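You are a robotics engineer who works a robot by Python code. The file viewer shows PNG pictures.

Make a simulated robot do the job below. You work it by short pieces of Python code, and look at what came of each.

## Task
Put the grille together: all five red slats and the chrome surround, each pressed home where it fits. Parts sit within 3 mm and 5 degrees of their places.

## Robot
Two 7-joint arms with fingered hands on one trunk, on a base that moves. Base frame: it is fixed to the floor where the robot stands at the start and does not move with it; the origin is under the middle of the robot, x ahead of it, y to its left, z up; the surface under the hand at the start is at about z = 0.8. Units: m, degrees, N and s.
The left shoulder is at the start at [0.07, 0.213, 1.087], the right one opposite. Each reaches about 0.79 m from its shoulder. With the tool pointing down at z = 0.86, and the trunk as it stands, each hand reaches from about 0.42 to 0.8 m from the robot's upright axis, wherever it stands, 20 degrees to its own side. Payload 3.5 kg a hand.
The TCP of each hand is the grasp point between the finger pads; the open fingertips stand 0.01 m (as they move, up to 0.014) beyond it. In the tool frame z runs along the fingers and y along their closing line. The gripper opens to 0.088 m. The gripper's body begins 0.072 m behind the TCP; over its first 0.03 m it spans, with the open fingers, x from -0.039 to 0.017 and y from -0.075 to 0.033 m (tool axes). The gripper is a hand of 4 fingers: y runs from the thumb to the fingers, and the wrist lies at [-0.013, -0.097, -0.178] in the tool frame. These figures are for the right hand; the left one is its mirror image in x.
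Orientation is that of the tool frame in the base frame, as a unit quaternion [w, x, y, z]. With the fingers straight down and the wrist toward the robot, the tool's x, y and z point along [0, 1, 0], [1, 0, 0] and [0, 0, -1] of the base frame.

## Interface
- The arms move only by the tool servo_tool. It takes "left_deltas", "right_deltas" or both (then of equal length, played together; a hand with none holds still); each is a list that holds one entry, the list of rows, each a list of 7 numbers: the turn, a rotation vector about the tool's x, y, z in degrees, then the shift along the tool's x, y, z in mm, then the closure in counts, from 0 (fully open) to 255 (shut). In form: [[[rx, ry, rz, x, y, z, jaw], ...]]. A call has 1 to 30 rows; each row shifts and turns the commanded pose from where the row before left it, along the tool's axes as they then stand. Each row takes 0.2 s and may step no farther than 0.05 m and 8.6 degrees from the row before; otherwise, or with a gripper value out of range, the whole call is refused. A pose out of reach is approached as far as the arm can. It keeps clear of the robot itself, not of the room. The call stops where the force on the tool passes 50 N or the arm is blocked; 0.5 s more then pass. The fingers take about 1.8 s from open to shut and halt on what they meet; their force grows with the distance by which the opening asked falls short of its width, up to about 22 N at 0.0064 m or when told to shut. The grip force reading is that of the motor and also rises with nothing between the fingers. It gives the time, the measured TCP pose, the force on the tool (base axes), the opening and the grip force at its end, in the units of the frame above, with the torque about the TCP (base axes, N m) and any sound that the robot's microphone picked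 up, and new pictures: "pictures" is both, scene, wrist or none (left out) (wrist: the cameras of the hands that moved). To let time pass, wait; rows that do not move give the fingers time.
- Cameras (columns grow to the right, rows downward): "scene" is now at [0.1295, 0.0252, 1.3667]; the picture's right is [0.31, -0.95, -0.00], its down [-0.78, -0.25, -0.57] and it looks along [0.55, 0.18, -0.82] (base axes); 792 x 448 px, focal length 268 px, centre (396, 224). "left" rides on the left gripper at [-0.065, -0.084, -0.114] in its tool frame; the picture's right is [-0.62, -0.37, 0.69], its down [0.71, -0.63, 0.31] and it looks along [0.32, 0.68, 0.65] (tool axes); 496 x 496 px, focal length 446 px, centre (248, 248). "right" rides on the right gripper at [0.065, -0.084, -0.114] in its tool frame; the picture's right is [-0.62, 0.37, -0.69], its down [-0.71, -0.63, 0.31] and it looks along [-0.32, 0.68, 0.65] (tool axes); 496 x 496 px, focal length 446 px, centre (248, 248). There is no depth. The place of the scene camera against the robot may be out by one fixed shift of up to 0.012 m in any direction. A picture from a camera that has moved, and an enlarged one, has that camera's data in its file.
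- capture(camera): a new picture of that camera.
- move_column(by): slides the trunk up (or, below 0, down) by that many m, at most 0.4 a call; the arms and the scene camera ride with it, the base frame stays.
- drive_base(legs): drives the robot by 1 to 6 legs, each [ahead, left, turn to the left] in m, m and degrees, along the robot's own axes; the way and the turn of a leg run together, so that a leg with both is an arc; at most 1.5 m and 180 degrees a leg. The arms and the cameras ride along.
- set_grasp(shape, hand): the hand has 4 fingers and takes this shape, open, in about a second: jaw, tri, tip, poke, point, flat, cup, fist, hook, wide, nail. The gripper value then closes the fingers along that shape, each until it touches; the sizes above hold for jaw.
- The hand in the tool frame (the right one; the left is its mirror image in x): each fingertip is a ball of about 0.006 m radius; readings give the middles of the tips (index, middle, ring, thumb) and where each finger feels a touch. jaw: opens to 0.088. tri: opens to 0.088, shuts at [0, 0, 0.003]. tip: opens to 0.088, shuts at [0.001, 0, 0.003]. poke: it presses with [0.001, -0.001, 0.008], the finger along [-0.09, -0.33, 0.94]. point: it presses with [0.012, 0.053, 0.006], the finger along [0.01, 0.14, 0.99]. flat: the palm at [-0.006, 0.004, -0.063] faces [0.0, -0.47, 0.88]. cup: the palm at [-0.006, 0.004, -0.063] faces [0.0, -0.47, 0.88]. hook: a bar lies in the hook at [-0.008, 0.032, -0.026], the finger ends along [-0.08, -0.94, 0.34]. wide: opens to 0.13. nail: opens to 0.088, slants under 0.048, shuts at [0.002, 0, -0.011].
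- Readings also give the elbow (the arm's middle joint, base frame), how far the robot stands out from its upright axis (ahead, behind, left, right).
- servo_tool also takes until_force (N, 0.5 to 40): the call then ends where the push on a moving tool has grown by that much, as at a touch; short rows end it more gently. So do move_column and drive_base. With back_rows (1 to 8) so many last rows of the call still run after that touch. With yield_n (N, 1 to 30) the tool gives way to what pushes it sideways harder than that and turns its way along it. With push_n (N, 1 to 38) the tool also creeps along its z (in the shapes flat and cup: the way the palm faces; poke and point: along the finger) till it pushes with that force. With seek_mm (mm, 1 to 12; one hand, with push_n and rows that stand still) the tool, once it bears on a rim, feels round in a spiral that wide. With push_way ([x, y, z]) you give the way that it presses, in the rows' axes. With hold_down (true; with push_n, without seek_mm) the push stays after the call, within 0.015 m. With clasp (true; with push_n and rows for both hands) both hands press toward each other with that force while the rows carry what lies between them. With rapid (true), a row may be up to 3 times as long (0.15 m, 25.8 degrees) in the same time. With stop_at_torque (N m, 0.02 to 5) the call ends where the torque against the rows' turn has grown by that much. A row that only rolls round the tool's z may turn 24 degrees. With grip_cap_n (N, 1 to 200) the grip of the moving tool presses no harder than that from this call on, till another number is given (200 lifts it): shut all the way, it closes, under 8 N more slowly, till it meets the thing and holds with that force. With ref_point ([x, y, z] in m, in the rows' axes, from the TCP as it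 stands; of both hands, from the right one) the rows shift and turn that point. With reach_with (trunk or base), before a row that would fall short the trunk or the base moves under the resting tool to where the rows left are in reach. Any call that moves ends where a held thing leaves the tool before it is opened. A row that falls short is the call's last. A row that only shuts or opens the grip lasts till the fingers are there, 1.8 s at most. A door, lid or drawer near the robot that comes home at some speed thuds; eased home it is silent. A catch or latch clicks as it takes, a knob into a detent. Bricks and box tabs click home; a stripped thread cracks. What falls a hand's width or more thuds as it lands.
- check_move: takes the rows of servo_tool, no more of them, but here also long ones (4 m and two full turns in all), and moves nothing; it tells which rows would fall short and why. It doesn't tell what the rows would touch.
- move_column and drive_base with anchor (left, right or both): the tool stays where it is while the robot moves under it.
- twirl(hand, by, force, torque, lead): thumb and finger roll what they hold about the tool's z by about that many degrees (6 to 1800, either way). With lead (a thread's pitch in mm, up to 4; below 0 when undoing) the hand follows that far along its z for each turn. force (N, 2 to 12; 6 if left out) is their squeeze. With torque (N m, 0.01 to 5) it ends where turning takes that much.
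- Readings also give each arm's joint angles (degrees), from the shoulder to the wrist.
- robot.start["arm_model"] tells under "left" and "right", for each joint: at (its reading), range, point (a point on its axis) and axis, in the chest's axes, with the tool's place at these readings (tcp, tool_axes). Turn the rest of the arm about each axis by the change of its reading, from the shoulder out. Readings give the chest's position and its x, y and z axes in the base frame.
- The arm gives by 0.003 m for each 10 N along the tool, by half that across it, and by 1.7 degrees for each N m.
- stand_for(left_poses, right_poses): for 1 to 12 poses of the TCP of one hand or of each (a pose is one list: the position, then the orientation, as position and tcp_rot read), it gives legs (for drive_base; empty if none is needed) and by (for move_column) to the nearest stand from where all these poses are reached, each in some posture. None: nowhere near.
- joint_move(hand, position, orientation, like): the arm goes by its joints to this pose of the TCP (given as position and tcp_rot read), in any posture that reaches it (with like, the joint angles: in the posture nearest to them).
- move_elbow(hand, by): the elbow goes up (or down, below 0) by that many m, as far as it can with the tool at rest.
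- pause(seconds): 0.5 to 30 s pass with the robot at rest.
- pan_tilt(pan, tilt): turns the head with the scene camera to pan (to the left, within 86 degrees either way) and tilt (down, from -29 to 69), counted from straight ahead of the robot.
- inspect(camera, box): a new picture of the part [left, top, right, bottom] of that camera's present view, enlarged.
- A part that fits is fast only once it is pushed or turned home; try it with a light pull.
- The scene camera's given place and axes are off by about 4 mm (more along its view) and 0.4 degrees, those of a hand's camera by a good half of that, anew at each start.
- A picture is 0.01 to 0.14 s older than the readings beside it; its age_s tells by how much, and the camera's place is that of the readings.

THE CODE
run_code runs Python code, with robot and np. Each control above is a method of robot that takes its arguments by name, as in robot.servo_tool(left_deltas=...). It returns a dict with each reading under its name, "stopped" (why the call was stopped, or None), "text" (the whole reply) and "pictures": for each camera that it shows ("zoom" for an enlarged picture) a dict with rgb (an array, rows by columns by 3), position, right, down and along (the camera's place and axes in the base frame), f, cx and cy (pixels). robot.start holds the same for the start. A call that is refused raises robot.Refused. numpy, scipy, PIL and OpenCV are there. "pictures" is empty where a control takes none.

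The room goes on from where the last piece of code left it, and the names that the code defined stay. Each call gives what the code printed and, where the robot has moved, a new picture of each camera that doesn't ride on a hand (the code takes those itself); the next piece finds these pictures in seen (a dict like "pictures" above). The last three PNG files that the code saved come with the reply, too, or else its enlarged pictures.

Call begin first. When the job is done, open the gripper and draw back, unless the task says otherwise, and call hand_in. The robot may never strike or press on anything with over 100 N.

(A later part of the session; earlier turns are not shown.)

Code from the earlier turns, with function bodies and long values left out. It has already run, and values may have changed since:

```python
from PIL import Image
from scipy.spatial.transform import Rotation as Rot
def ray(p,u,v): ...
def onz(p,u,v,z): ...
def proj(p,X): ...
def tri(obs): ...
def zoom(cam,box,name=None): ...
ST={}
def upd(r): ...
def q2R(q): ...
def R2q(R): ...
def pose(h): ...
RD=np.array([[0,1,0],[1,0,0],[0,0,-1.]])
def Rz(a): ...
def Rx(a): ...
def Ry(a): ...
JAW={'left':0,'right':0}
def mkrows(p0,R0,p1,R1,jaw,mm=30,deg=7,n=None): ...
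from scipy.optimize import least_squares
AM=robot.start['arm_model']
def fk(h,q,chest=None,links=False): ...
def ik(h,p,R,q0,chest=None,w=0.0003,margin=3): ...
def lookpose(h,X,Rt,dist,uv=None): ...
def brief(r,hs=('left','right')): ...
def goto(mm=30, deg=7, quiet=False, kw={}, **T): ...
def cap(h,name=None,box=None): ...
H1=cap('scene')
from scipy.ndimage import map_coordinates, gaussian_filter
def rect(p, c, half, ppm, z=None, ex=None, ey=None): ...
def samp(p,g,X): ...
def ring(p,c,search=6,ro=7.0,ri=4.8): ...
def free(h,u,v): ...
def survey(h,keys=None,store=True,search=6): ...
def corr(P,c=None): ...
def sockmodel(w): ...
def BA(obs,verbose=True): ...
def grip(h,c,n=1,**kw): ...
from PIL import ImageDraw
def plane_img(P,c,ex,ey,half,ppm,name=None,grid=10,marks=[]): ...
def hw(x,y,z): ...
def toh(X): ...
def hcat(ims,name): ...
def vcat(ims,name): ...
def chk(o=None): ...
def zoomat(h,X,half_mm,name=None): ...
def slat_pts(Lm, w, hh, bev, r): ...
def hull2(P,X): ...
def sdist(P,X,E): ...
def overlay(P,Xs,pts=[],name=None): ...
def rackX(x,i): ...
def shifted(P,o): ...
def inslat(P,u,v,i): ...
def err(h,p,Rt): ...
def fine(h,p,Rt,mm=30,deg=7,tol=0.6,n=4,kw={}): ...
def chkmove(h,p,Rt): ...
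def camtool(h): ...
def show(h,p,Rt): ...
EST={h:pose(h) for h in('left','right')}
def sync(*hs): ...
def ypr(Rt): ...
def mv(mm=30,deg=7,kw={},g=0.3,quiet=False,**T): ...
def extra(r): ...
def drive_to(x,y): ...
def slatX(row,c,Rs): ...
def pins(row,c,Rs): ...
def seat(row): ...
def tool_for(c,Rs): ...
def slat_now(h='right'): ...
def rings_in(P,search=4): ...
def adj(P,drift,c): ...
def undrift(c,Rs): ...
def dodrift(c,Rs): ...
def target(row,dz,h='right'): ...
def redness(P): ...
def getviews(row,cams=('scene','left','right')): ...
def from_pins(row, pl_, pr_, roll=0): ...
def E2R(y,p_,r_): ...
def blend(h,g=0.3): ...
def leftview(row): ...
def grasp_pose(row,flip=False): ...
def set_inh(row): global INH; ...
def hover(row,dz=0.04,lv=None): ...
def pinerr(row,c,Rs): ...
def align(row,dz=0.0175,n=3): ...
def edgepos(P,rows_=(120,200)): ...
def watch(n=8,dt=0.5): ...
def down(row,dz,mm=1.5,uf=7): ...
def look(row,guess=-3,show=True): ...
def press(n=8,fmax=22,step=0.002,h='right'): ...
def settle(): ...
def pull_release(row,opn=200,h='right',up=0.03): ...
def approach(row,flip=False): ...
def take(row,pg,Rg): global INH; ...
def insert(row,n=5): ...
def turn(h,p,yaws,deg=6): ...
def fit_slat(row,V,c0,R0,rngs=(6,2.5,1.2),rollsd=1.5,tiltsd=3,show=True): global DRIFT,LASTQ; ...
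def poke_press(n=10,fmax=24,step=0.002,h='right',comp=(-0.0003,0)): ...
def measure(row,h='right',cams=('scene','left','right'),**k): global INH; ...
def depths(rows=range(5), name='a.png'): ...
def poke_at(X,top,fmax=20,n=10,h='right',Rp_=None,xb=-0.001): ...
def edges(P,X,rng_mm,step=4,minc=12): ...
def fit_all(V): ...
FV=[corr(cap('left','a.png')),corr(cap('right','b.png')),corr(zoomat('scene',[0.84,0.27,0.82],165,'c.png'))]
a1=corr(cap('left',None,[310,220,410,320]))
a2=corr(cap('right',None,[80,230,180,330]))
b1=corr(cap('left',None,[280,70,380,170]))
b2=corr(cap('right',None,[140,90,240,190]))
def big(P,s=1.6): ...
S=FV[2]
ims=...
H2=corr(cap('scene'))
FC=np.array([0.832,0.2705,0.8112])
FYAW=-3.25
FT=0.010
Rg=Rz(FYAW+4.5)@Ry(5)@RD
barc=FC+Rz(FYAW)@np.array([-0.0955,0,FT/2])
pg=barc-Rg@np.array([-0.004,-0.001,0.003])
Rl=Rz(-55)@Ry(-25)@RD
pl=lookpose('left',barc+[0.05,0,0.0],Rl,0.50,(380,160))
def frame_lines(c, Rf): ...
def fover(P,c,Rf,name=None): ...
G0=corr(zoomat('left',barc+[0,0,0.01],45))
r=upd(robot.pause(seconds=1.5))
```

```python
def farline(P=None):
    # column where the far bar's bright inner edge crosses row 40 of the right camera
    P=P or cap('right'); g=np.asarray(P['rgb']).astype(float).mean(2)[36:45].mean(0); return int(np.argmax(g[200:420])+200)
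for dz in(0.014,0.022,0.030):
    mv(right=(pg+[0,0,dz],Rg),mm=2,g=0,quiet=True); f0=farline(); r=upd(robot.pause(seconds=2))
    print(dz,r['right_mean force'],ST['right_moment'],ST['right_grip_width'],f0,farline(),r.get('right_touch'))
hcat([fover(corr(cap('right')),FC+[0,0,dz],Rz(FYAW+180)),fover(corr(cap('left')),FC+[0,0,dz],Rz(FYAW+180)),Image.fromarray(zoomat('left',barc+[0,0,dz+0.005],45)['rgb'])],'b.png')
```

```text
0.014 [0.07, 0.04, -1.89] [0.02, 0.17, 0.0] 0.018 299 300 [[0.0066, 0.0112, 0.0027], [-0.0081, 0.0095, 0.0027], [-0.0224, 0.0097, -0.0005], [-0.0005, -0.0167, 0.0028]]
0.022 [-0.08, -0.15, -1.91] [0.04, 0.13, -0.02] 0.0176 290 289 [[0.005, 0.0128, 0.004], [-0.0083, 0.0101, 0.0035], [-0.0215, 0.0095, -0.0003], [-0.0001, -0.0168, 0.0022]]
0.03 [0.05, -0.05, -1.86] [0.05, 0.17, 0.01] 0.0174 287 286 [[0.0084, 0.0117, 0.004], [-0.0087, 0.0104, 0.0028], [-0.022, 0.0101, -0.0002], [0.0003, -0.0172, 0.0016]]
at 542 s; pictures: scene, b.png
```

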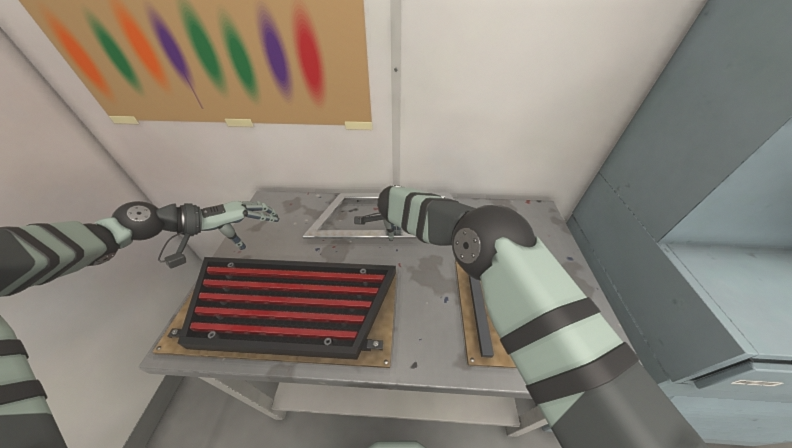

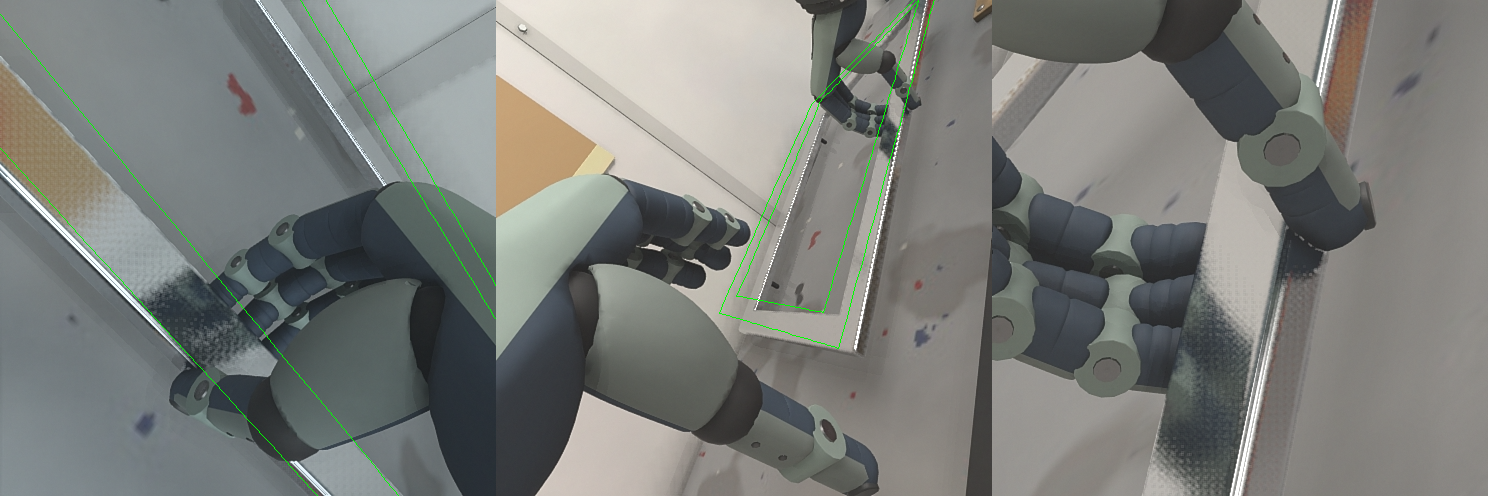

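```python
def farline2(P=None):
    P=P or cap('right'); g=np.asarray(P['rgb']).astype(float).mean(2); out=[]
    for v in(40,140):
        rows_=[np.roll(g[v+k],-int(round(k*0.68))) for k in range(-4,5)]; gg=gaussian_filter(np.mean(rows_,0),0.8)[180:400]; k=int(np.argmax(gg)); 
        out.append(round(180+k+0.5*(gg[k-1]-gg[k+1])/(gg[k-1]-2*gg[k]+gg[k+1]),1))
    return out
mv(right=(pg+[0,0,0.036],Rg),mm=2,g=0,quiet=True)
for i in range(8):
    r=upd(robot.pause(seconds=2.5)); print(r['time_s'],r['right_mean force'],ST['right_moment'],ST['right_grip_width'],farline2())
hcat([fover(corr(cap('right')),FC+[0,0,0.036],Rz(FYAW+180)),fover(corr(cap('left')),FC+[0,0,0.036],Rz(FYAW+180)),Image.fromarray(zoomat('left',barc+[0,0,0.04],45)['rgb'])],'b.png')
```

```text
546.6 [0.2, -0.08, -1.57] [0.0, 0.11, 0.01] 0.0182 [np.float64(295.3), np.float64(343.3)]
549.1 [0.07, -0.1, -1.67] [0.0, 0.11, 0.02] 0.0181 [np.float64(291.8), np.float64(342.2)]
551.6 [-0.22, 0.06, -1.53] [-0.07, 0.05, 0.06] 0.0179 [np.float64(290.7), np.float64(344.7)]
554.1 [-0.01, -0.11, -1.69] [-0.03, 0.05, 0.03] 0.0175 [np.float64(288.7), np.float64(340.7)]
556.6 [0.11, 0.01, -1.54] [-0.02, 0.05, -0.03] 0.018 [np.float64(290.0), np.float64(341.1)]
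559.1 [-0.02, -0.12, -1.61] [-0.04, 0.11, -0.02] 0.018 [np.float64(288.1), np.float64(340.1)]
561.6 [-0.13, 0.08, -1.73] [-0.02, 0.1, 0.01] 0.0181 [np.float64(293.9), np.float64(341.4)]
564.1 [-0.01, 0.07, -1.58] [-0.08, -0.04, 0.07] 0.017 [np.float64(285.5), np.float64(344.4)]
at 564 s; pictures: scene, b.png
```

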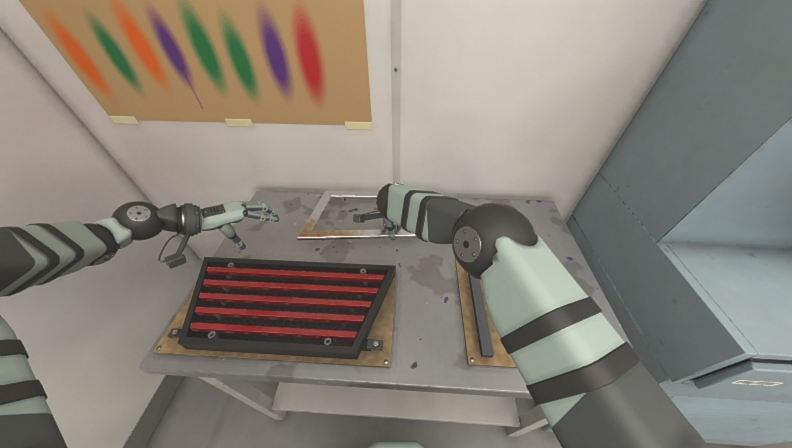

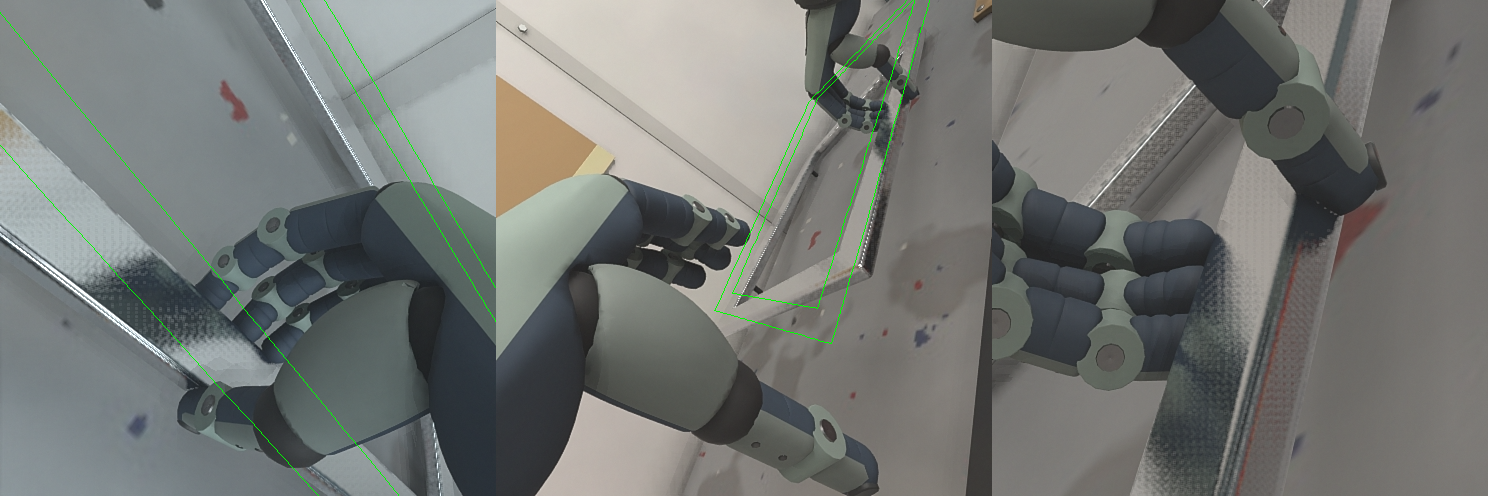

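```python
Q=corr(zoomat('scene',[0.80,0.27,0.82],190,'a.png'))
mv(right=(pg+[0,0,0.012],Rg),mm=4,g=0,kw=dict(until_force=4))
mv(right=(pg+[0,0,0.002],Rg),mm=2,g=0,kw=dict(until_force=2.5))
print(ST['right_fingertips'],ST.get('right_touch'))
Q=corr(zoomat('scene',[0.80,0.27,0.82],190,'c.png'))
hcat([fover(corr(cap('right')),FC,Rz(FYAW+180)),fover(corr(cap('left')),FC,Rz(FYAW+180))],'b.png')
```

```text
right p [0.7378 0.2799 0.8311] ypr [ 1.25  5.   -0.  ] dev [0.9 0.6 0.9] [ 0.11 -0.38 -0.21] F [0.11, 0.51, -0.88] M [-0.01, -0.1, 0.11] w 0.0162
right p [0.7378 0.2799 0.8211] ypr [ 1.25  5.   -0.  ] dev [ 0.9 -0.5  1.4] [ 0.   -0.11 -0.17] F [0.1, 0.21, 0.03] M [-0.06, -0.21, 0.05] w 0.0163
[[0.0016, 0.0123, 0.0027], [-0.0093, 0.0143, 0.0038], [-0.0229, 0.0118, 0.0002], [-0.0004, -0.0223, 0.003]] [[0.0023, 0.0094, 0.0027], [-0.008, 0.0091, 0.0023], [-0.0223, 0.0071, 0.0005], [-0.0015, -0.0175, 0.0028]]
at 569 s; pictures: scene, a.png, c.png, b.png
```

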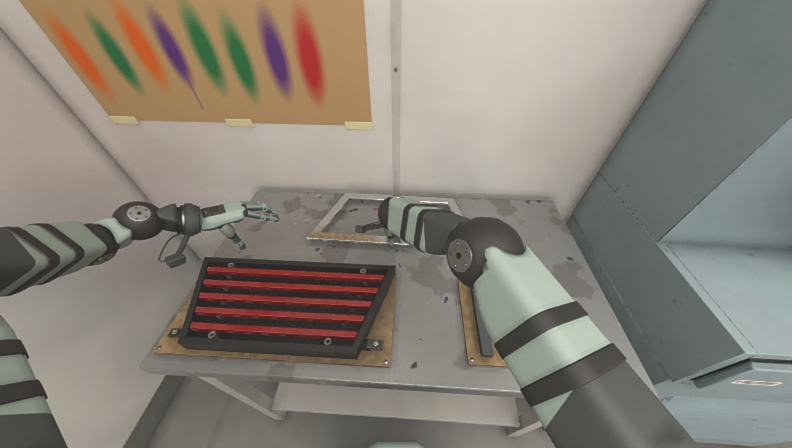

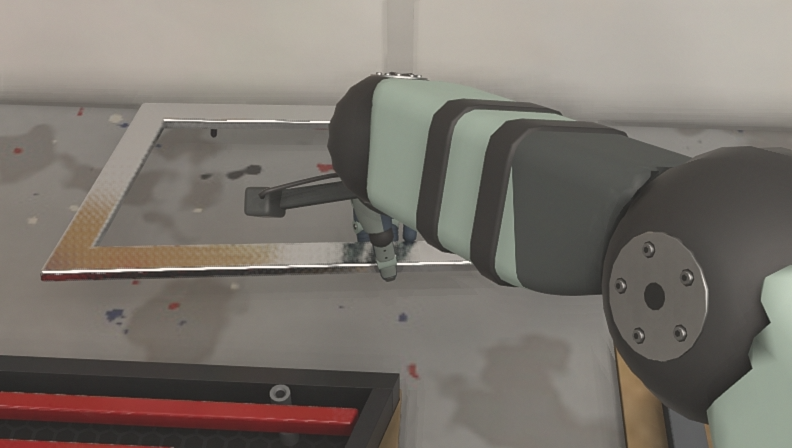

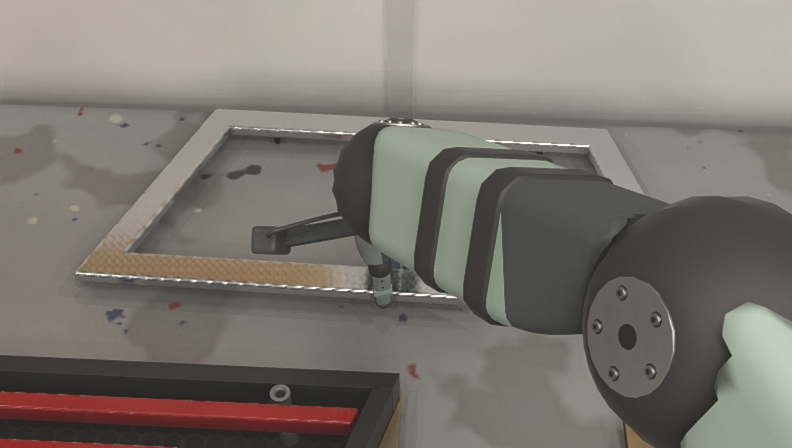

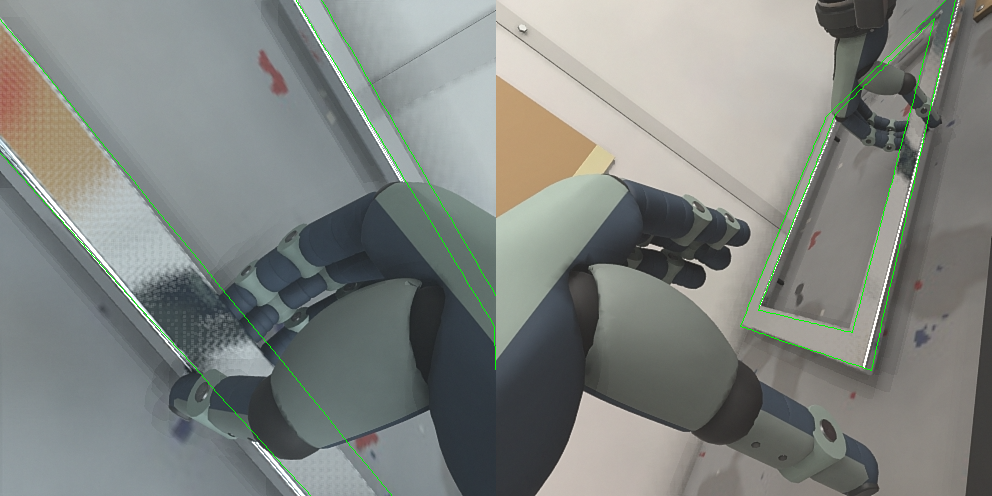

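```python
mv(right=(pg+[0,0,0.0005],Rg),mm=2,g=0,quiet=True)
r=grip('right',128); print(extra(r))
mv(right=(pg+[0,0,0.05],Rg),mm=10,g=0.5,quiet=True)
mv(right=(np.array([0.60,0.08,0.95]),RD),left=(np.array([0.60,0.50,0.97]),RD),quiet=True)
def margin(h,q):
    rg=np.array(AM[h]['range']); return np.minimum(q-rg[:,0],rg[:,1]-q)
QH={'left':np.array([125,10,0,90,-20,-20,-50.]),'right':np.array([125,20,10,90,-10,-20,-60.])}
def chest(bx,by,hd,cz): return (np.array([bx,by,cz]),Rz(hd))
print('B grip: right hand on the near bar, turning anticlockwise')
for cz in(1.10,1.18):
  for D in(0.42,0.45,0.48):
    out=[]
    for sgn in(1,-1):
      q=dict(QH)
      for th in (np.arange(90,181,15) if sgn>0 else np.arange(90,-1,-15)):
        c_=np.array([D,0,0.86]); u=Rz(th)@np.array([-0.0955,0,0]); row=[]
        for h,pp,yaw in(('right',c_+u,th),('left',c_-u,th-180)):
            q[h],e,a=ik(h,pp,Rz(yaw)@RD,q[h],chest(0,0,0,cz)); row.append('%3.0f/%2.0f'%(e,margin(h,q[h]).min()))
        out.append((th,row))
    print(cz,D,' '.join('%d:%s'%(t,','.join(r_)) for t,r_ in sorted(out) if t in(0,15,30,60,90,150,165,180)))
print('A grip at the present place')
for X0 in(0.82,0.785):
  for cz in(1.0,1.06,1.12):
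    for yaw,tilt in((70,0),(70,12),(-110,0),(-110,25),(-110,35)):
        Rt=Rot.from_rotvec(np.radians(-tilt)*np.array([np.cos(np.radians(70)),np.sin(np.radians(70)),0])).as_matrix()@Rz(yaw)@RD
        q=np.array([100,0,0,50,0,-20,0.])
        for k in np.linspace(0,1,4): q,e,a=ik('left',np.array([X0,0.485,0.819]),Rot.from_rotvec(k*Rot.from_matrix(Rt@RD.T).as_rotvec()).as_matrix()@RD,q,chest(0.1,0.27,0,cz))
        print(X0,cz,yaw,tilt,np.round(q),round(e,1))
```

```text
right 128 w 0.0436 gf 0.1 [[0.0042, 0.0279, 0.003], [-0.0082, 0.0265, 0.0025], [-0.0235, 0.0281, -0.0006], [-0.0004, -0.0288, 0.0029]] {}
{}
B grip: right hand on the near bar, turning anticlockwise
1.1 0.42 0:  0/ 3,  1/ 3 15:  8/ 3,  0/15 30: 14/ 3,  0/22 60:  0/ 9,  0/27 90:  0/31,  0/31 90:  0/31,  0/31 150:  0/22, 14/ 3 165:  0/15,  8/ 3 180:  1/ 3,  0/ 3
1.1 0.45 0:  0/ 3, 15/ 3 15:  0/ 3,  5/ 7 30:  0/ 4,  0/21 60:  0/15,  0/28 90:  0/38,  0/30 90:  0/38,  0/30 150:  0/20,  0/ 4 165:  5/ 7,  0/ 3 180: 15/ 3,  0/ 3
1.1 0.48 0:  0/ 3, 29/ 4 15:  0/ 7, 19/ 9 30:  0/ 9,  5/ 9 60:  0/22,  0/30 90:  0/37,  0/30 90:  0/37,  0/30 150:  6/ 9,  0/ 9 165: 20/ 9,  0/ 3 180: 29/ 4,  0/ 3
1.18 0.42 0:  0/ 3,  8/ 3 15:  0/ 3,  0/11 30:  0/ 5,  0/20 60:  0/15,  0/25 90:  0/36,  0/29 90:  0/36,  0/29 150:  0/20,  0/ 4 165:  0/11,  0/ 3 180:  8/ 3,  0/ 3
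1.18 0.45 0:  0/ 3, 21/ 3 15:  0/ 3, 11/ 8 30:  0/10,  0/16 60:  0/21,  0/26 90:  0/36,  0/29 90:  0/36,  0/29 150:  0/16,  0/10 165: 12/ 8,  0/ 3 180: 21/ 3,  0/ 3
1.18 0.48 0:  0/ 3, 35/ 4 15:  0/ 9, 25/ 9 30:  0/16, 12/ 9 60:  0/28,  0/28 90:  0/36,  0/29 90:  0/36,  0/29 150: 12/ 9,  0/14 165: 25/ 9,  0/ 3 180: 35/ 4,  0/ 3
A grip at the present place
0.82 1.0 70 0 [ 94. -11. -36.  11.   0. -74.  81.] 10.9
0.82 1.0 70 12 [100. -14. -15.  26.  32. -55.  58.] 0.0
0.82 1.0 -110 0 [  95.   11.   33.   11.    0.  -85. -115.] 55.3
0.82 1.0 -110 25 [  92.   14.   43.   11.    0.  -78. -131.] 22.3
0.82 1.0 -110 35 [  91.   16.   49.   11.    0.  -75. -138.] 10.7
0.82 1.06 70 0 [ 88. -11. -37.  11.   0. -69.  84.] 12.8
0.82 1.06 70 12 [ 92. -14. -19.  21.  29. -53.  64.] 0.0
0.82 1.06 -110 0 [  90.   10.   33.   11.    0.  -80. -118.] 56.6
0.82 1.06 -110 25 [  87.   14.   44.   11.    0.  -73. -134.] 24.8
0.82 1.06 -110 35 [  85.   16.   51.   11.    0.  -71. -143.] 13.9
0.82 1.12 70 0 [ 82. -11. -39.  11.   0. -63.  88.] 18.2
0.82 1.12 70 12 [ 82. -11. -38.  12.   3. -57.  92.] 0.2
0.82 1.12 -110 0 [  84.   10.   33.   11.    0.  -75. -121.] 60.9
0.82 1.12 -110 25 [  81.   14.   46.   11.    0.  -68. -138.] 30.5
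0.82 1.12 -110 35 [  79.   15.   53.   11.    0.  -65. -147.] 20.4
0.785 1.0 70 0 [101. -17. -23.  28.  28. -67.  57.] 0.0
0.785 1.0 70 12 [113. -13.   3.  50.  43. -37.  52.] 0.0
0.785 1.0 -110 0 [  95.   11.   33.   11.    0.  -90. -115.] 38.3
0.785 1.0 -110 25 [  93.   15.   43.   11.   -0.  -83. -130.] 5.1
0.785 1.0 -110 35 [  94.   23.   37.   23.  -32.  -70. -111.] 0.0
0.785 1.06 70 0 [ 93. -16. -25.  24.  26. -64.  62.] 0.0
0.785 1.06 70 12 [105. -12.   5.  46.  45. -32.  53.] 0.0
0.785 1.06 -110 0 [  89.   11.   33.   11.    0.  -85. -118.] 39.4
0.785 1.06 -110 25 [  87.   15.   44.   11.   -0.  -78. -134.] 7.4
0.785 1.06 -110 35 [  86.   21.   42.   19.  -24.  -70. -121.] 0.0
0.785 1.12 70 0 [ 82. -12. -37.  12.   4. -67.  84.] 0.1
0.785 1.12 70 12 [ 95. -12.   5.  37.  46. -29.  52.] 0.0
0.785 1.12 -110 0 [  84.   11.   33.   11.    0.  -79. -121.] 43.6
0.785 1.12 -110 25 [  81.   15.   46.   11.    0.  -73. -138.] 12.8
0.785 1.12 -110 35 [  78.   17.   53.   11.   -0.  -71. -147.] 2.7
at 577 s; pictures: scene
```

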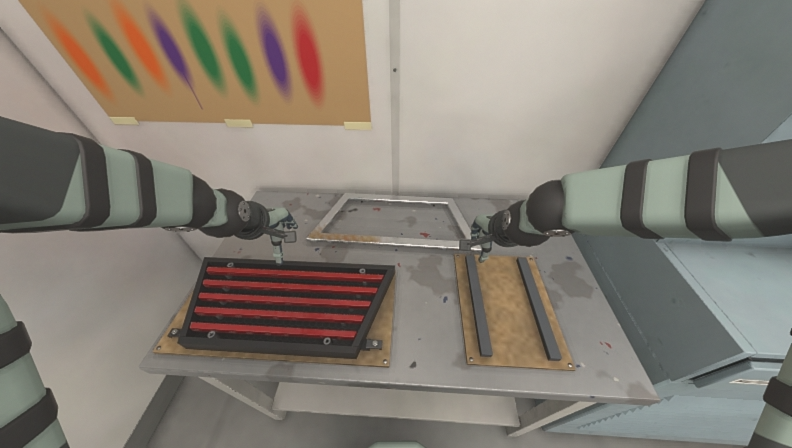

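```python
upd(robot.pan_tilt(pan=0,tilt=68)); settle()
D1=corr(cap('scene')); Image.fromarray(D1['rgb']).resize((1584,896),Image.LANCZOS).save('a.png')
H1c=corr(H1); Image.fromarray(H1['rgb']).resize((1584,896),Image.LANCZOS).save('b.png')
print(ST['robot x, y, heading'],ST['stands out'],D1['position'])
```

```text
[0.0821, 0.2625, 0.0] [0.584, 0.265, 0.288, 0.38] [0.1953 0.2635 1.378 ]
at 578 s; pictures: scene, a.png, b.png
```

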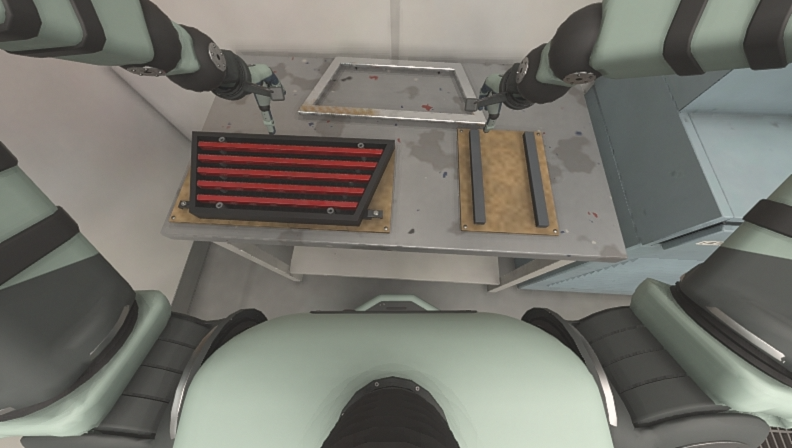

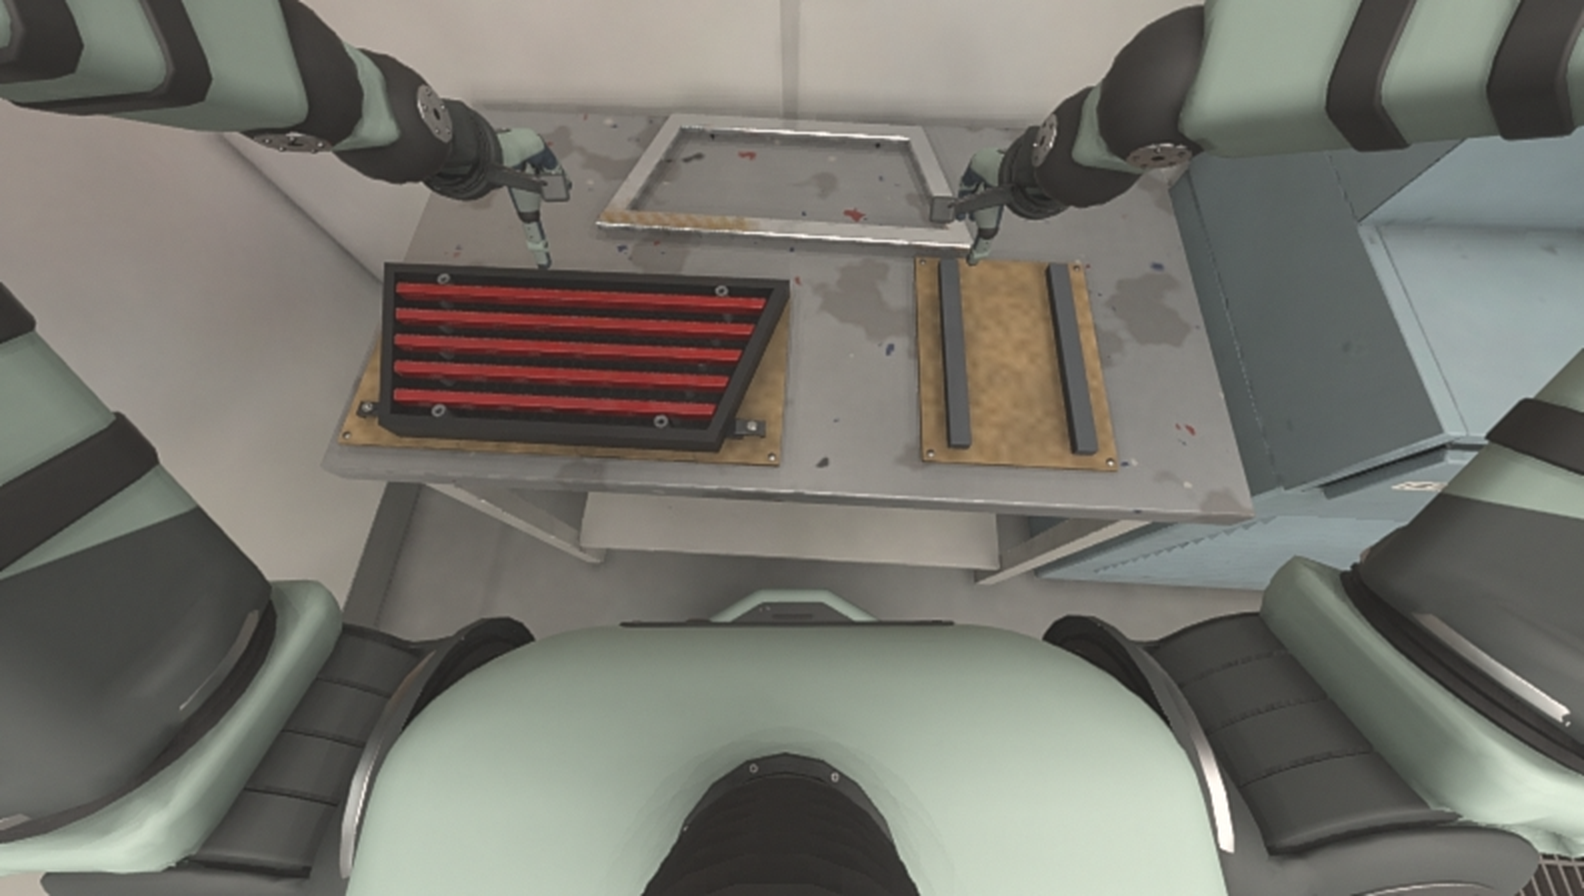

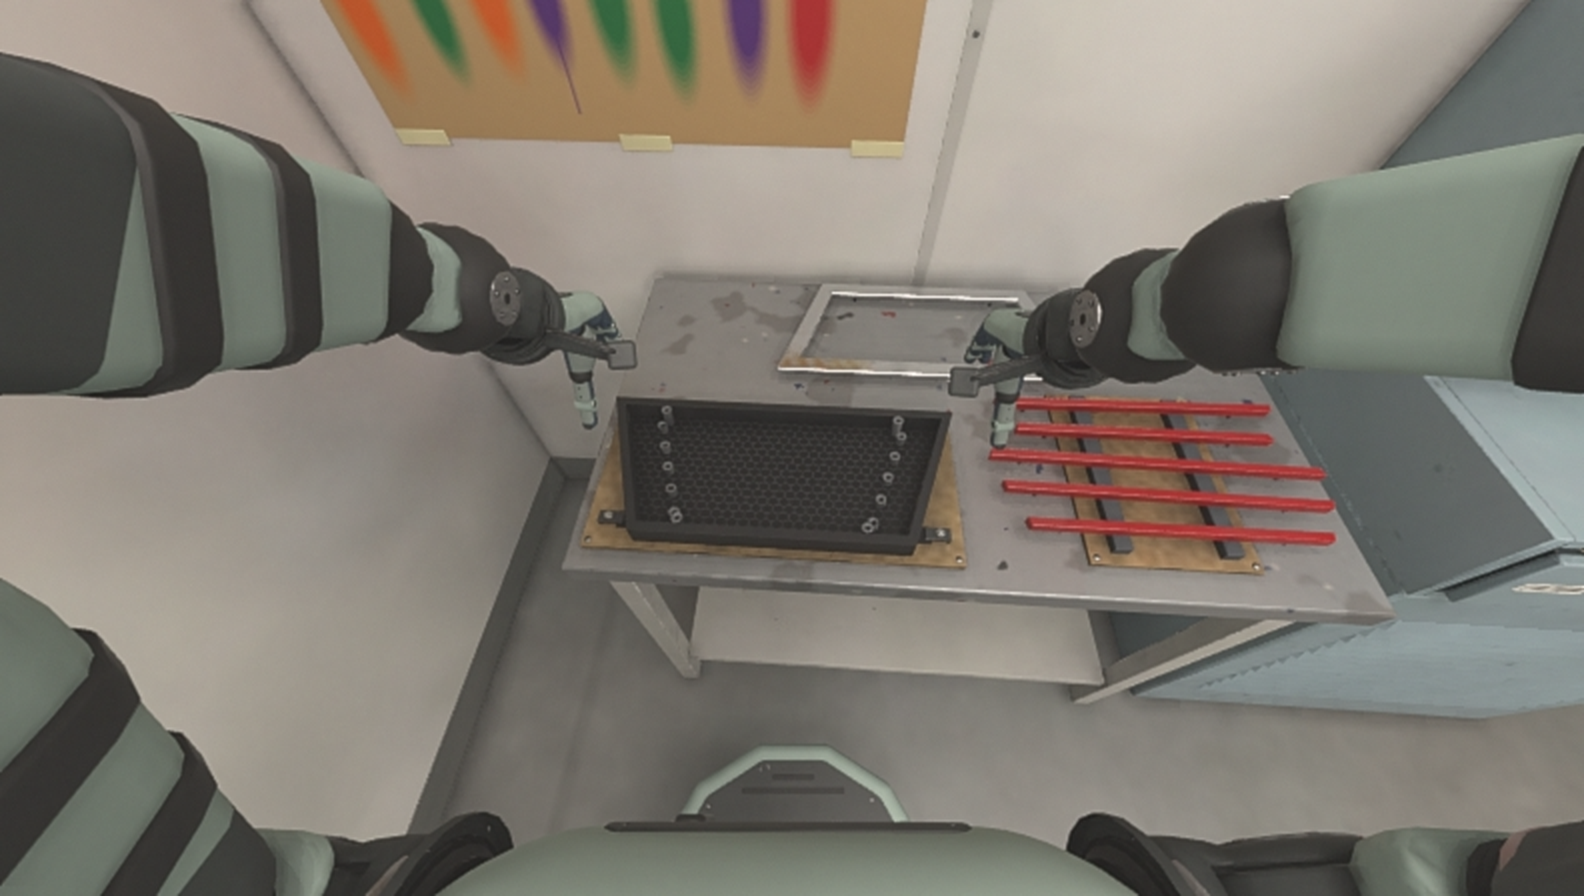

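```python
print('shelf R',tri([(D1,998/2,568/2),(H1c,1103/2,683/2)]),'shelf L',tri([(D1,580/2,546/2),(H1c,693/2,657/2)]))
print('feet',onz(D1,978/2,584/2,0),onz(D1,602/2,560/2,0))
for z in(0.1,0.2,0.3): print('base front',z,onz(D1,395,295,z),onz(H1c,396,372,z), 'shelf',onz(D1,395,279,z))
print('table edge',onz(D1,395,243.5,0.8),onz(D1,1250/2,512/2,0.8))
RB=corr(zoomat('scene',[0.54,0,0.82],170)); plane_img(RB,[0.54,0,0.825],None,None,(290,160),2.5,'a.png',grid=20);
```

```text
shelf R (array([ 0.3833, -0.1883,  0.1796]), [np.float64(0.5), np.float64(0.5)]) shelf L (array([0.4302, 0.7303, 0.2127]), [np.float64(0.3), np.float64(0.3)])
feet [ 0.3726 -0.1999  0.    ] [0.4371 0.754  0.    ]
base front 0.1 [0.3481 0.2721 0.1   ] [0.2697 0.5081 0.1   ] shelf [0.4221 0.2718 0.1   ]
base front 0.2 [0.3362 0.2714 0.2   ] [0.2597 0.5076 0.2   ] shelf [0.4044 0.2712 0.2   ]
base front 0.3 [0.3242 0.2707 0.3   ] [0.2496 0.5072 0.3   ] shelf [0.3866 0.2705 0.3   ]
table edge [0.3777 0.2671 0.8   ] [ 0.346  -0.2416  0.8   ]
at 578 s; pictures: a.png
```

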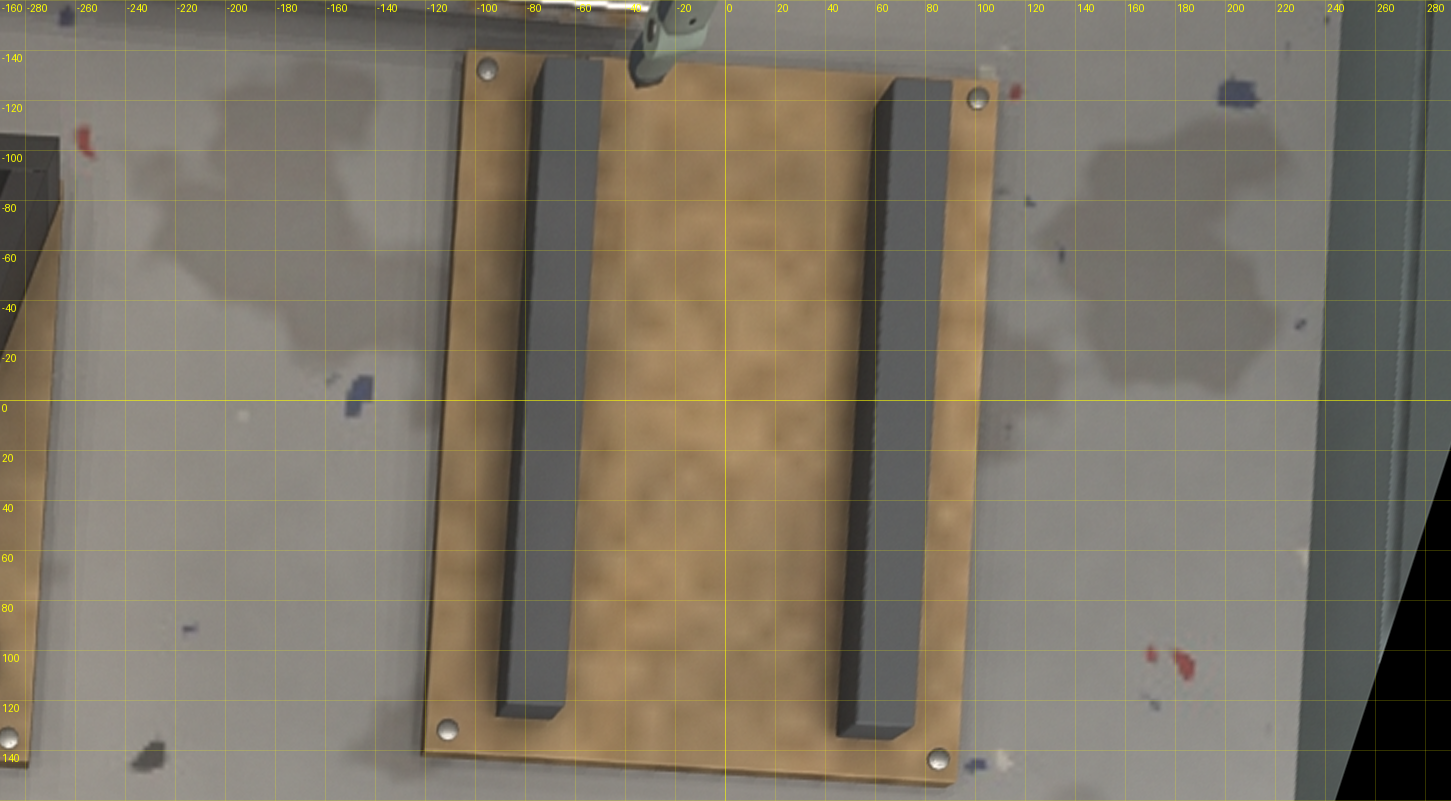

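```python
def Bposes(c_,th,tilt=8,pre=0):
    u=Rz(th)@np.array([-0.0955,0,0])
    return {'right':(c_+u,Rz(th+pre)@Ry(tilt)@RD),'left':(c_-u,Rz(th-180-pre)@Ry(tilt)@RD)}
for cz in(1.10,1.14,1.18):
  for D in(0.42,0.44):
   for z_ in(0.833,0.87):
    out=[]
    for sgn in(1,-1):
      q=dict(QH)
      for th in (np.arange(90,181,15) if sgn>0 else np.arange(90,-1,-15)):
        row=[]
        for h,(pp,Rt) in Bposes(np.array([D,0,z_]),th).items():
            q[h],e,a=ik(h,pp,Rt,q[h],chest(0,0,0,cz),margin=5); row.append('%2.0f/e%3.0f'%(e,q[h][3]))
        out.append((th,row))
        if th==0 and z_<0.85 and cz==1.14: qq=dict(q)
    print(cz,D,z_,' '.join('%d:%s'%(t,','.join(r_)) for t,r_ in sorted(out) if t in(0,15,30,45)))
print(qq)
```

```text
1.1 0.42 0.833 0: 0/e132, 0/e 33 15: 0/e138, 0/e 46 30: 0/e139, 0/e 60 45: 0/e137, 0/e 74
1.1 0.42 0.87 0: 0/e134, 0/e 35 15: 1/e139, 0/e 48 30: 4/e139, 0/e 61 45: 0/e139, 0/e 75
1.1 0.44 0.833 0: 0/e130, 1/e 18 15: 0/e135, 0/e 33 30: 0/e136, 0/e 49 45: 0/e133, 0/e 65
1.1 0.44 0.87 0: 0/e132, 0/e 19 15: 0/e137, 0/e 36 30: 0/e138, 0/e 52 45: 0/e135, 0/e 67
1.14 0.42 0.833 0: 0/e129, 0/e 27 15: 0/e135, 0/e 41 30: 0/e136, 0/e 56 45: 0/e134, 0/e 70
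1.14 0.42 0.87 0: 0/e132, 0/e 32 15: 0/e138, 0/e 45 30: 0/e139, 0/e 59 45: 0/e137, 0/e 73
1.14 0.44 0.833 0: 0/e127, 5/e 16 15: 0/e132, 0/e 27 30: 0/e133, 0/e 45 45: 0/e130, 0/e 62
1.14 0.44 0.87 0: 0/e130, 2/e 18 15: 0/e135, 0/e 33 30: 0/e136, 0/e 49 45: 0/e133, 0/e 65
1.18 0.42 0.833 0: 0/e125, 2/e 16 15: 0/e131, 0/e 34 30: 0/e132, 0/e 51 45: 0/e130, 0/e 66
1.18 0.42 0.87 0: 0/e129, 0/e 26 15: 0/e135, 0/e 41 30: 0/e136, 0/e 56 45: 0/e134, 0/e 70
1.18 0.44 0.833 0: 0/e122, 9/e 15 15: 0/e128, 0/e 18 30: 0/e129, 0/e 39 45: 0/e126, 0/e 57
1.18 0.44 0.87 0: 0/e126, 5/e 16 15: 0/e132, 0/e 27 30: 0/e133, 0/e 45 45: 0/e130, 0/e 62
{'left': array([  85.6762,  -18.    ,   11.1913,   16.3917,  -20.7077,  -96.3331, -138.7537]), 'right': array([124.7482, -18.    ,  48.6542, 126.6002,  50.2148,  19.1012,  45.4775])}
at 578 s; pictures: none, as the robot has not moved
```

```python
def drive_pose(x,y,hd):
    bx,by,bh=ST['robot x, y, heading']; d=Rz(-bh)@np.array([x-bx,y-by,0]); legs=[[float(d[0]),float(d[1]),0.0]]
    if abs(hd-bh)>0.7: legs.append([0.0,0.0,float(hd-bh)])
    r=upd(robot.drive_base(legs=legs)); settle(); sync()
    print('base',ST['robot x, y, heading'],r['stopped'],extra(r),EST['left'][0],EST['right'][0])
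mv(right=(np.array([0.60,-0.03,1.0]),RD),left=(np.array([0.60,0.58,1.0]),RD),quiet=True)
drive_pose(0.112,0.31,-3.3)
r=upd(robot.move_column(by=-0.06)); settle(); sync(); print(ST['chest position'])
upd(robot.pan_tilt(pan=0,tilt=45)); settle()
def fplan(P,c,Rf,name=None,half=(275,130),ppm=2.8,grid=20):
    # view in the plane of the surround's top; up = +x of Rf's yaw as given
    I=plane_img(P,c+Rf[:,2]*FT,-Rf[:,1],-Rf[:,0],half,ppm,grid=0); d=ImageDraw.Draw(I); cx,cy=int(half[0]*ppm),int(half[1]*ppm)
    for Lp in frame_lines(np.zeros(3),np.eye(3)):
        pts=[(cx-p[1]*1000*ppm,cy-p[0]*1000*ppm) for p in Lp]; d.line(pts+pts[:1],fill=(0,255,0))
    if name: I.save(name)
    return I
Q=corr(zoomat('scene',[0.83,0.27,0.82],170)); fplan(Q,FC,Rz(FYAW+180),'a.png');
```

```text
base [0.1091, 0.3118, -2.9] None {} [0.6478 0.5973 0.9993] [ 0.6095 -0.0115  0.9993]
[0.113, 0.3122, 1.0561]
at 587 s; pictures: scene, a.png
```

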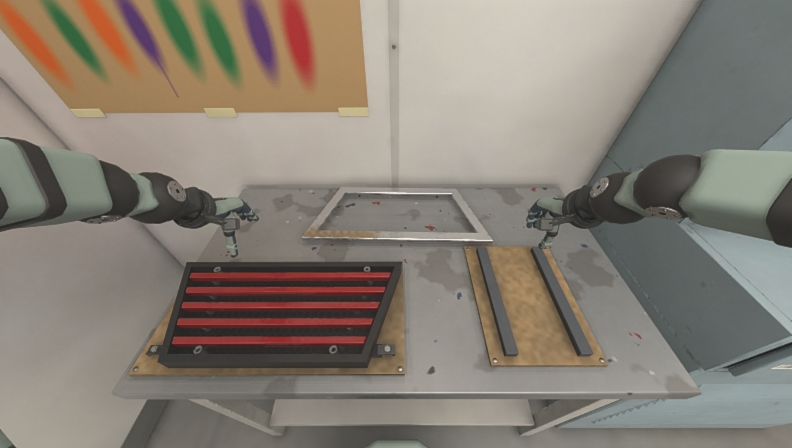

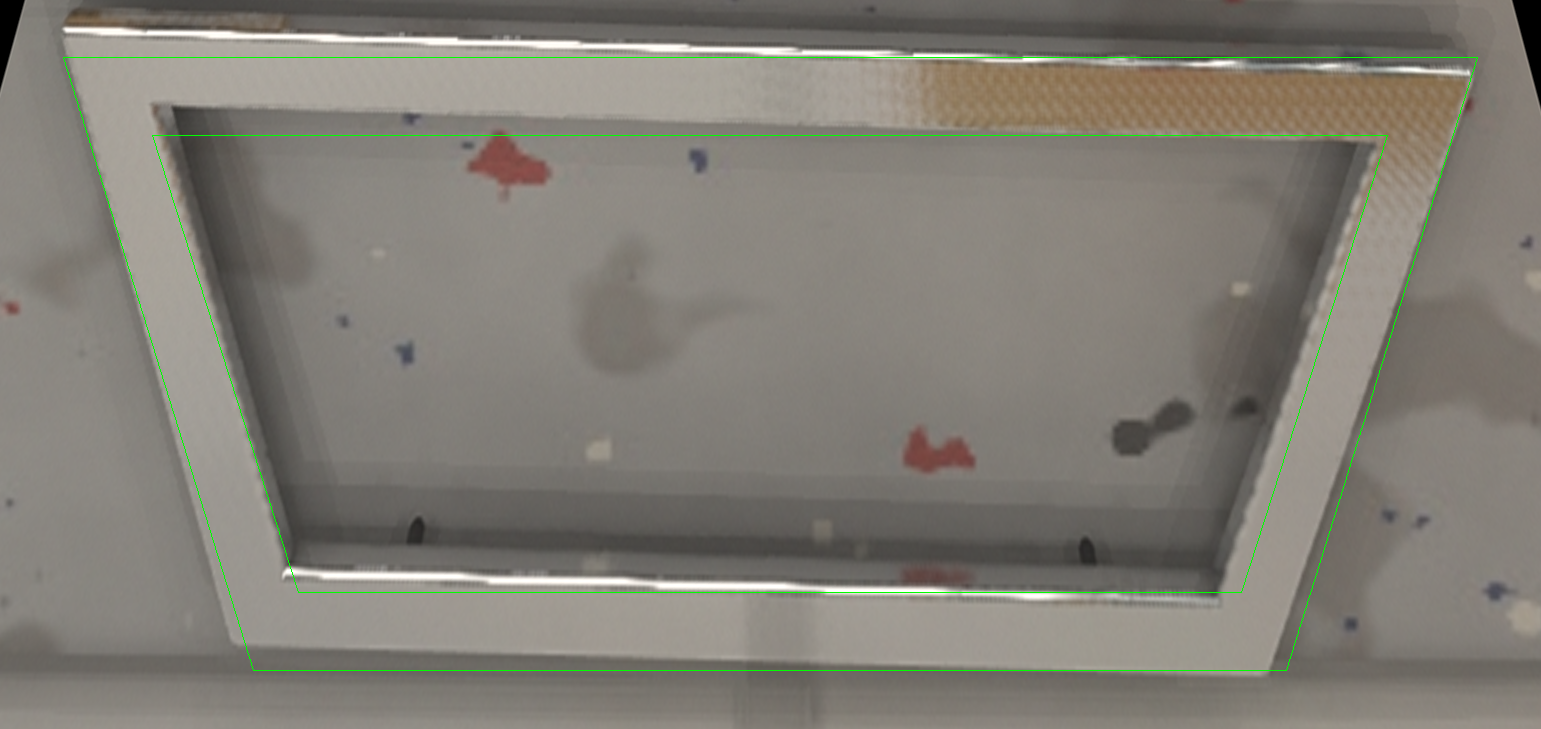

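```python
FO=np.array([[.1095,.2525],[.1095,-.2525],[-.1095,-.1845],[-.1095,.1845]]); FI=np.array([[.0832,.2185],[.0832,-.2185],[-.0832,-.1668],[-.0832,.1668]])
def frame_lines(c,Rf): return [np.c_[A,np.full(4,FT)]@Rf.T+c for A in(FO,FI)]
def refit_plan(c,yaw,picks,half=(275,130),ppm=2.8):
    cx,cy=int(half[0]*ppm),int(half[1]*ppm); M=np.vstack([FO,FI]); idx=[i for i,p in enumerate(picks) if p]
    B=np.array([[(cy-picks[i][1])/ppm/1000,(cx-picks[i][0])/ppm/1000] for i in idx]); A=M[idx]
    s=least_squares(lambda z:((A@Rz(z[2])[:2,:2].T+z[:2]/1000-B)*1000).ravel(),[0,0,0]); print(s.x,np.round(s.fun,1))
    return c+Rz(yaw)@np.r_[s.x[:2]/1000,0],yaw+s.x[2]
FC,FY=refit_plan(FC,FYAW+180,[(63,29),(1472,71),(1268,675),(232,643),(152,103),(1378,143),(1220,603),(284,575)]); print(FC,FY)
SLA=np.degrees(np.arctan(0.068/0.219))
def Aposes(c,yaw,inward,tilt=0,xf=0.009,pre=0):
    # grips on the slanted sides; returns poses keyed by hand for a surround lying across the robot
    Rf=Rz(yaw); out={}
    for s in(1,-1):
        g=c+Rf@np.array([xf,s*(0.2055+xf*0.3105),FT/2]); n=Rf@np.array([-np.sin(np.radians(SLA)),s*np.cos(np.radians(SLA)),0])
        h='left' if g[1]>c[1] else 'right'; d=n if inward else -n
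        psi=np.degrees(np.arctan2(d[1],d[0])); sg=1 if h=='right' else -1
        Rt=Rz(psi+sg*pre)@RD
        Rt=Rt@Rot.from_rotvec([0,np.radians(tilt)*sg,0]).as_matrix()
        out[h]=(g-Rt@np.array([-0.004*sg,-0.001,0.003]),Rt)
    return out
for tilt in(0,9,12):
    G=Aposes(FC,FY,True,tilt,xf=0.012,pre=2)
    for h,(p,Rt) in G.items():
        sg=1 if h=='right' else -1
        print(tilt,h,p,ypr(Rt),'wrist',p+Rt@[-0.013*sg,-0.097,-0.178],chkmove(h,p,Rt))
```

```text
[ 3.125   4.0625 -1.7406] [ 0.6  0.6  0.3 -0.9 -0.9  0.8 -1.1 -0.3 -0.3 -0.8  0.7  0.3  0.3  0.6  0.4 -0.3]
[0.8286 0.2666 0.8112] 175.00935700872003
0 right [0.8026 0.0592 0.8192] [-75.74   0.     0.  ] wrist [0.7661 0.1501 0.9972] right hand would fall short: row 9 (row 9: the arm is stretched; short by 0.009 m and 2.0 degrees; no clear posture reaches the last pose from here; it does with the base 0.1 m ahead and 0.0 to the left; it does with the tool turned by [7.0, -29.0, 0.0] degrees about the base axes; with reach_with the robot looks for a place from which the rows are in reach)
right fingertips at the last pose, as now bent (base frame): [[0.815, 0.033, 0.817], [0.801, 0.03, 0.817], [0.788, 0.026, 0.819], [0.796, 0.087, 0.818]]
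0 left [0.839  0.4754 0.8192] [65.76  0.    0.  ] wrist [0.7873 0.3923 0.9972] left hand would fall short: row 9 (row 9: the arm is stretched; short by 0.016 m and 4.0 degrees; no clear posture reaches the last pose from here; it does with the base 0.1 m ahead and 0.0 to the left; it does with the tool turned by [-12.0, -27.0, 0.0] degrees about the base axes; with reach_with the robot looks for a place from which the rows are in reach)
left fingertips at the last pose, as now bent (base frame): [[0.864, 0.518, 0.817], [0.852, 0.524, 0.816], [0.839, 0.53, 0.819], [0.819, 0.429, 0.818]]
9 right [0.8021 0.0591 0.8198] [-75.74  -0.     9.  ] wrist [0.7388 0.1431 0.9936] every row is in reach
right fingertips at the last pose, as now bent (base frame): [[0.815, 0.033, 0.818], [0.801, 0.03, 0.816], [0.788, 0.026, 0.817], [0.796, 0.087, 0.818]]
9 left [0.8385 0.4756 0.8198] [65.76  0.   -9.  ] wrist [0.7616 0.4038 0.9936] every row is in reach
left fingertips at the last pose, as now bent (base frame): [[0.864, 0.518, 0.819], [0.852, 0.524, 0.815], [0.839, 0.53, 0.816], [0.819, 0.43, 0.819]]
12 right [0.8019 0.0591 0.82  ] [-75.74   0.    12.  ] wrist [0.7298 0.1408 0.9914] every row is in reach
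right fingertips at the last pose, as now bent (base frame): [[0.815, 0.033, 0.818], [0.801, 0.03, 0.815], [0.788, 0.026, 0.815], [0.796, 0.087, 0.818]]
12 left [0.8383 0.4757 0.82  ] [ 65.76   0.   -12.  ] wrist [0.7531 0.4076 0.9914] every row is in reach
left fingertips at the last pose, as now bent (base frame): [[0.864, 0.518, 0.819], [0.852, 0.524, 0.815], [0.839, 0.53, 0.815], [0.818, 0.43, 0.819]]
at 587 s; pictures: scene
```

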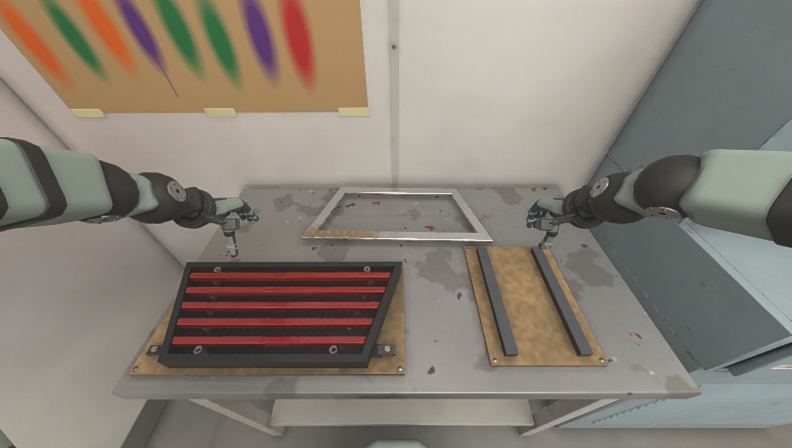

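```python
G=Aposes(FC,FY,True,10,xf=0.011,pre=2)
def both(G,dz=0,d=(0,0,0),**k): return mv(**{h:(p+[0,0,dz]+np.array(d),Rt) for h,(p,Rt) in G.items()},**k)
def grip2(c,**kw):
    JAW['left']=JAW['right']=int(c)
    r=upd(robot.servo_tool(left_deltas=[[[0,0,0,0,0,0,int(c)]]],right_deltas=[[[0,0,0,0,0,0,int(c)]]],**kw))
    for h in('left','right'): print(h,'w',ST[h+'_grip_width'],'gf',ST[h+'_grip_force'],r.get(h+'_touch'))
    print(extra(r)); return r
grip2(132)
both(G,0.07,d=(-0.08,0,0),g=0.5,quiet=True)
both(G,0.035,g=0.5,mm=20)
both(G,0.016,g=0.5,mm=8,quiet=True)
hcat([fover(corr(cap(h)),FC,Rz(FY)) for h in('left','right')],'a.png'); print(ST['left_joint angles'],ST['right_joint angles'])
```

```text
left w 0.0416 gf 0.1 None
right w 0.0429 gf 0.1 None
{}
right p [0.8074 0.0606 0.8543] ypr [-75.92   0.11  10.32] dev [ 4.4  1.3 -0.6] [ 0.18 -0.29 -0.18] F [0.01, -0.13, -0.25] M [-0.01, 0.02, -0.01] w 0.0429
left p [0.839  0.4753 0.8554] ypr [65.68 -0.01 -9.97] dev [-0.8  0.3  1. ] [ 0.04  0.05 -0.17] F [-0.12, -0.16, -0.11] M [0.02, -0.01, -0.01] w 0.0415
[96.2, -15.7, -16.7, 24.9, 31.2, -54.0, 60.1] [94.5, -14.8, -7.8, 20.6, 48.9, -51.5, 46.0]
at 597 s; pictures: scene, a.png
```

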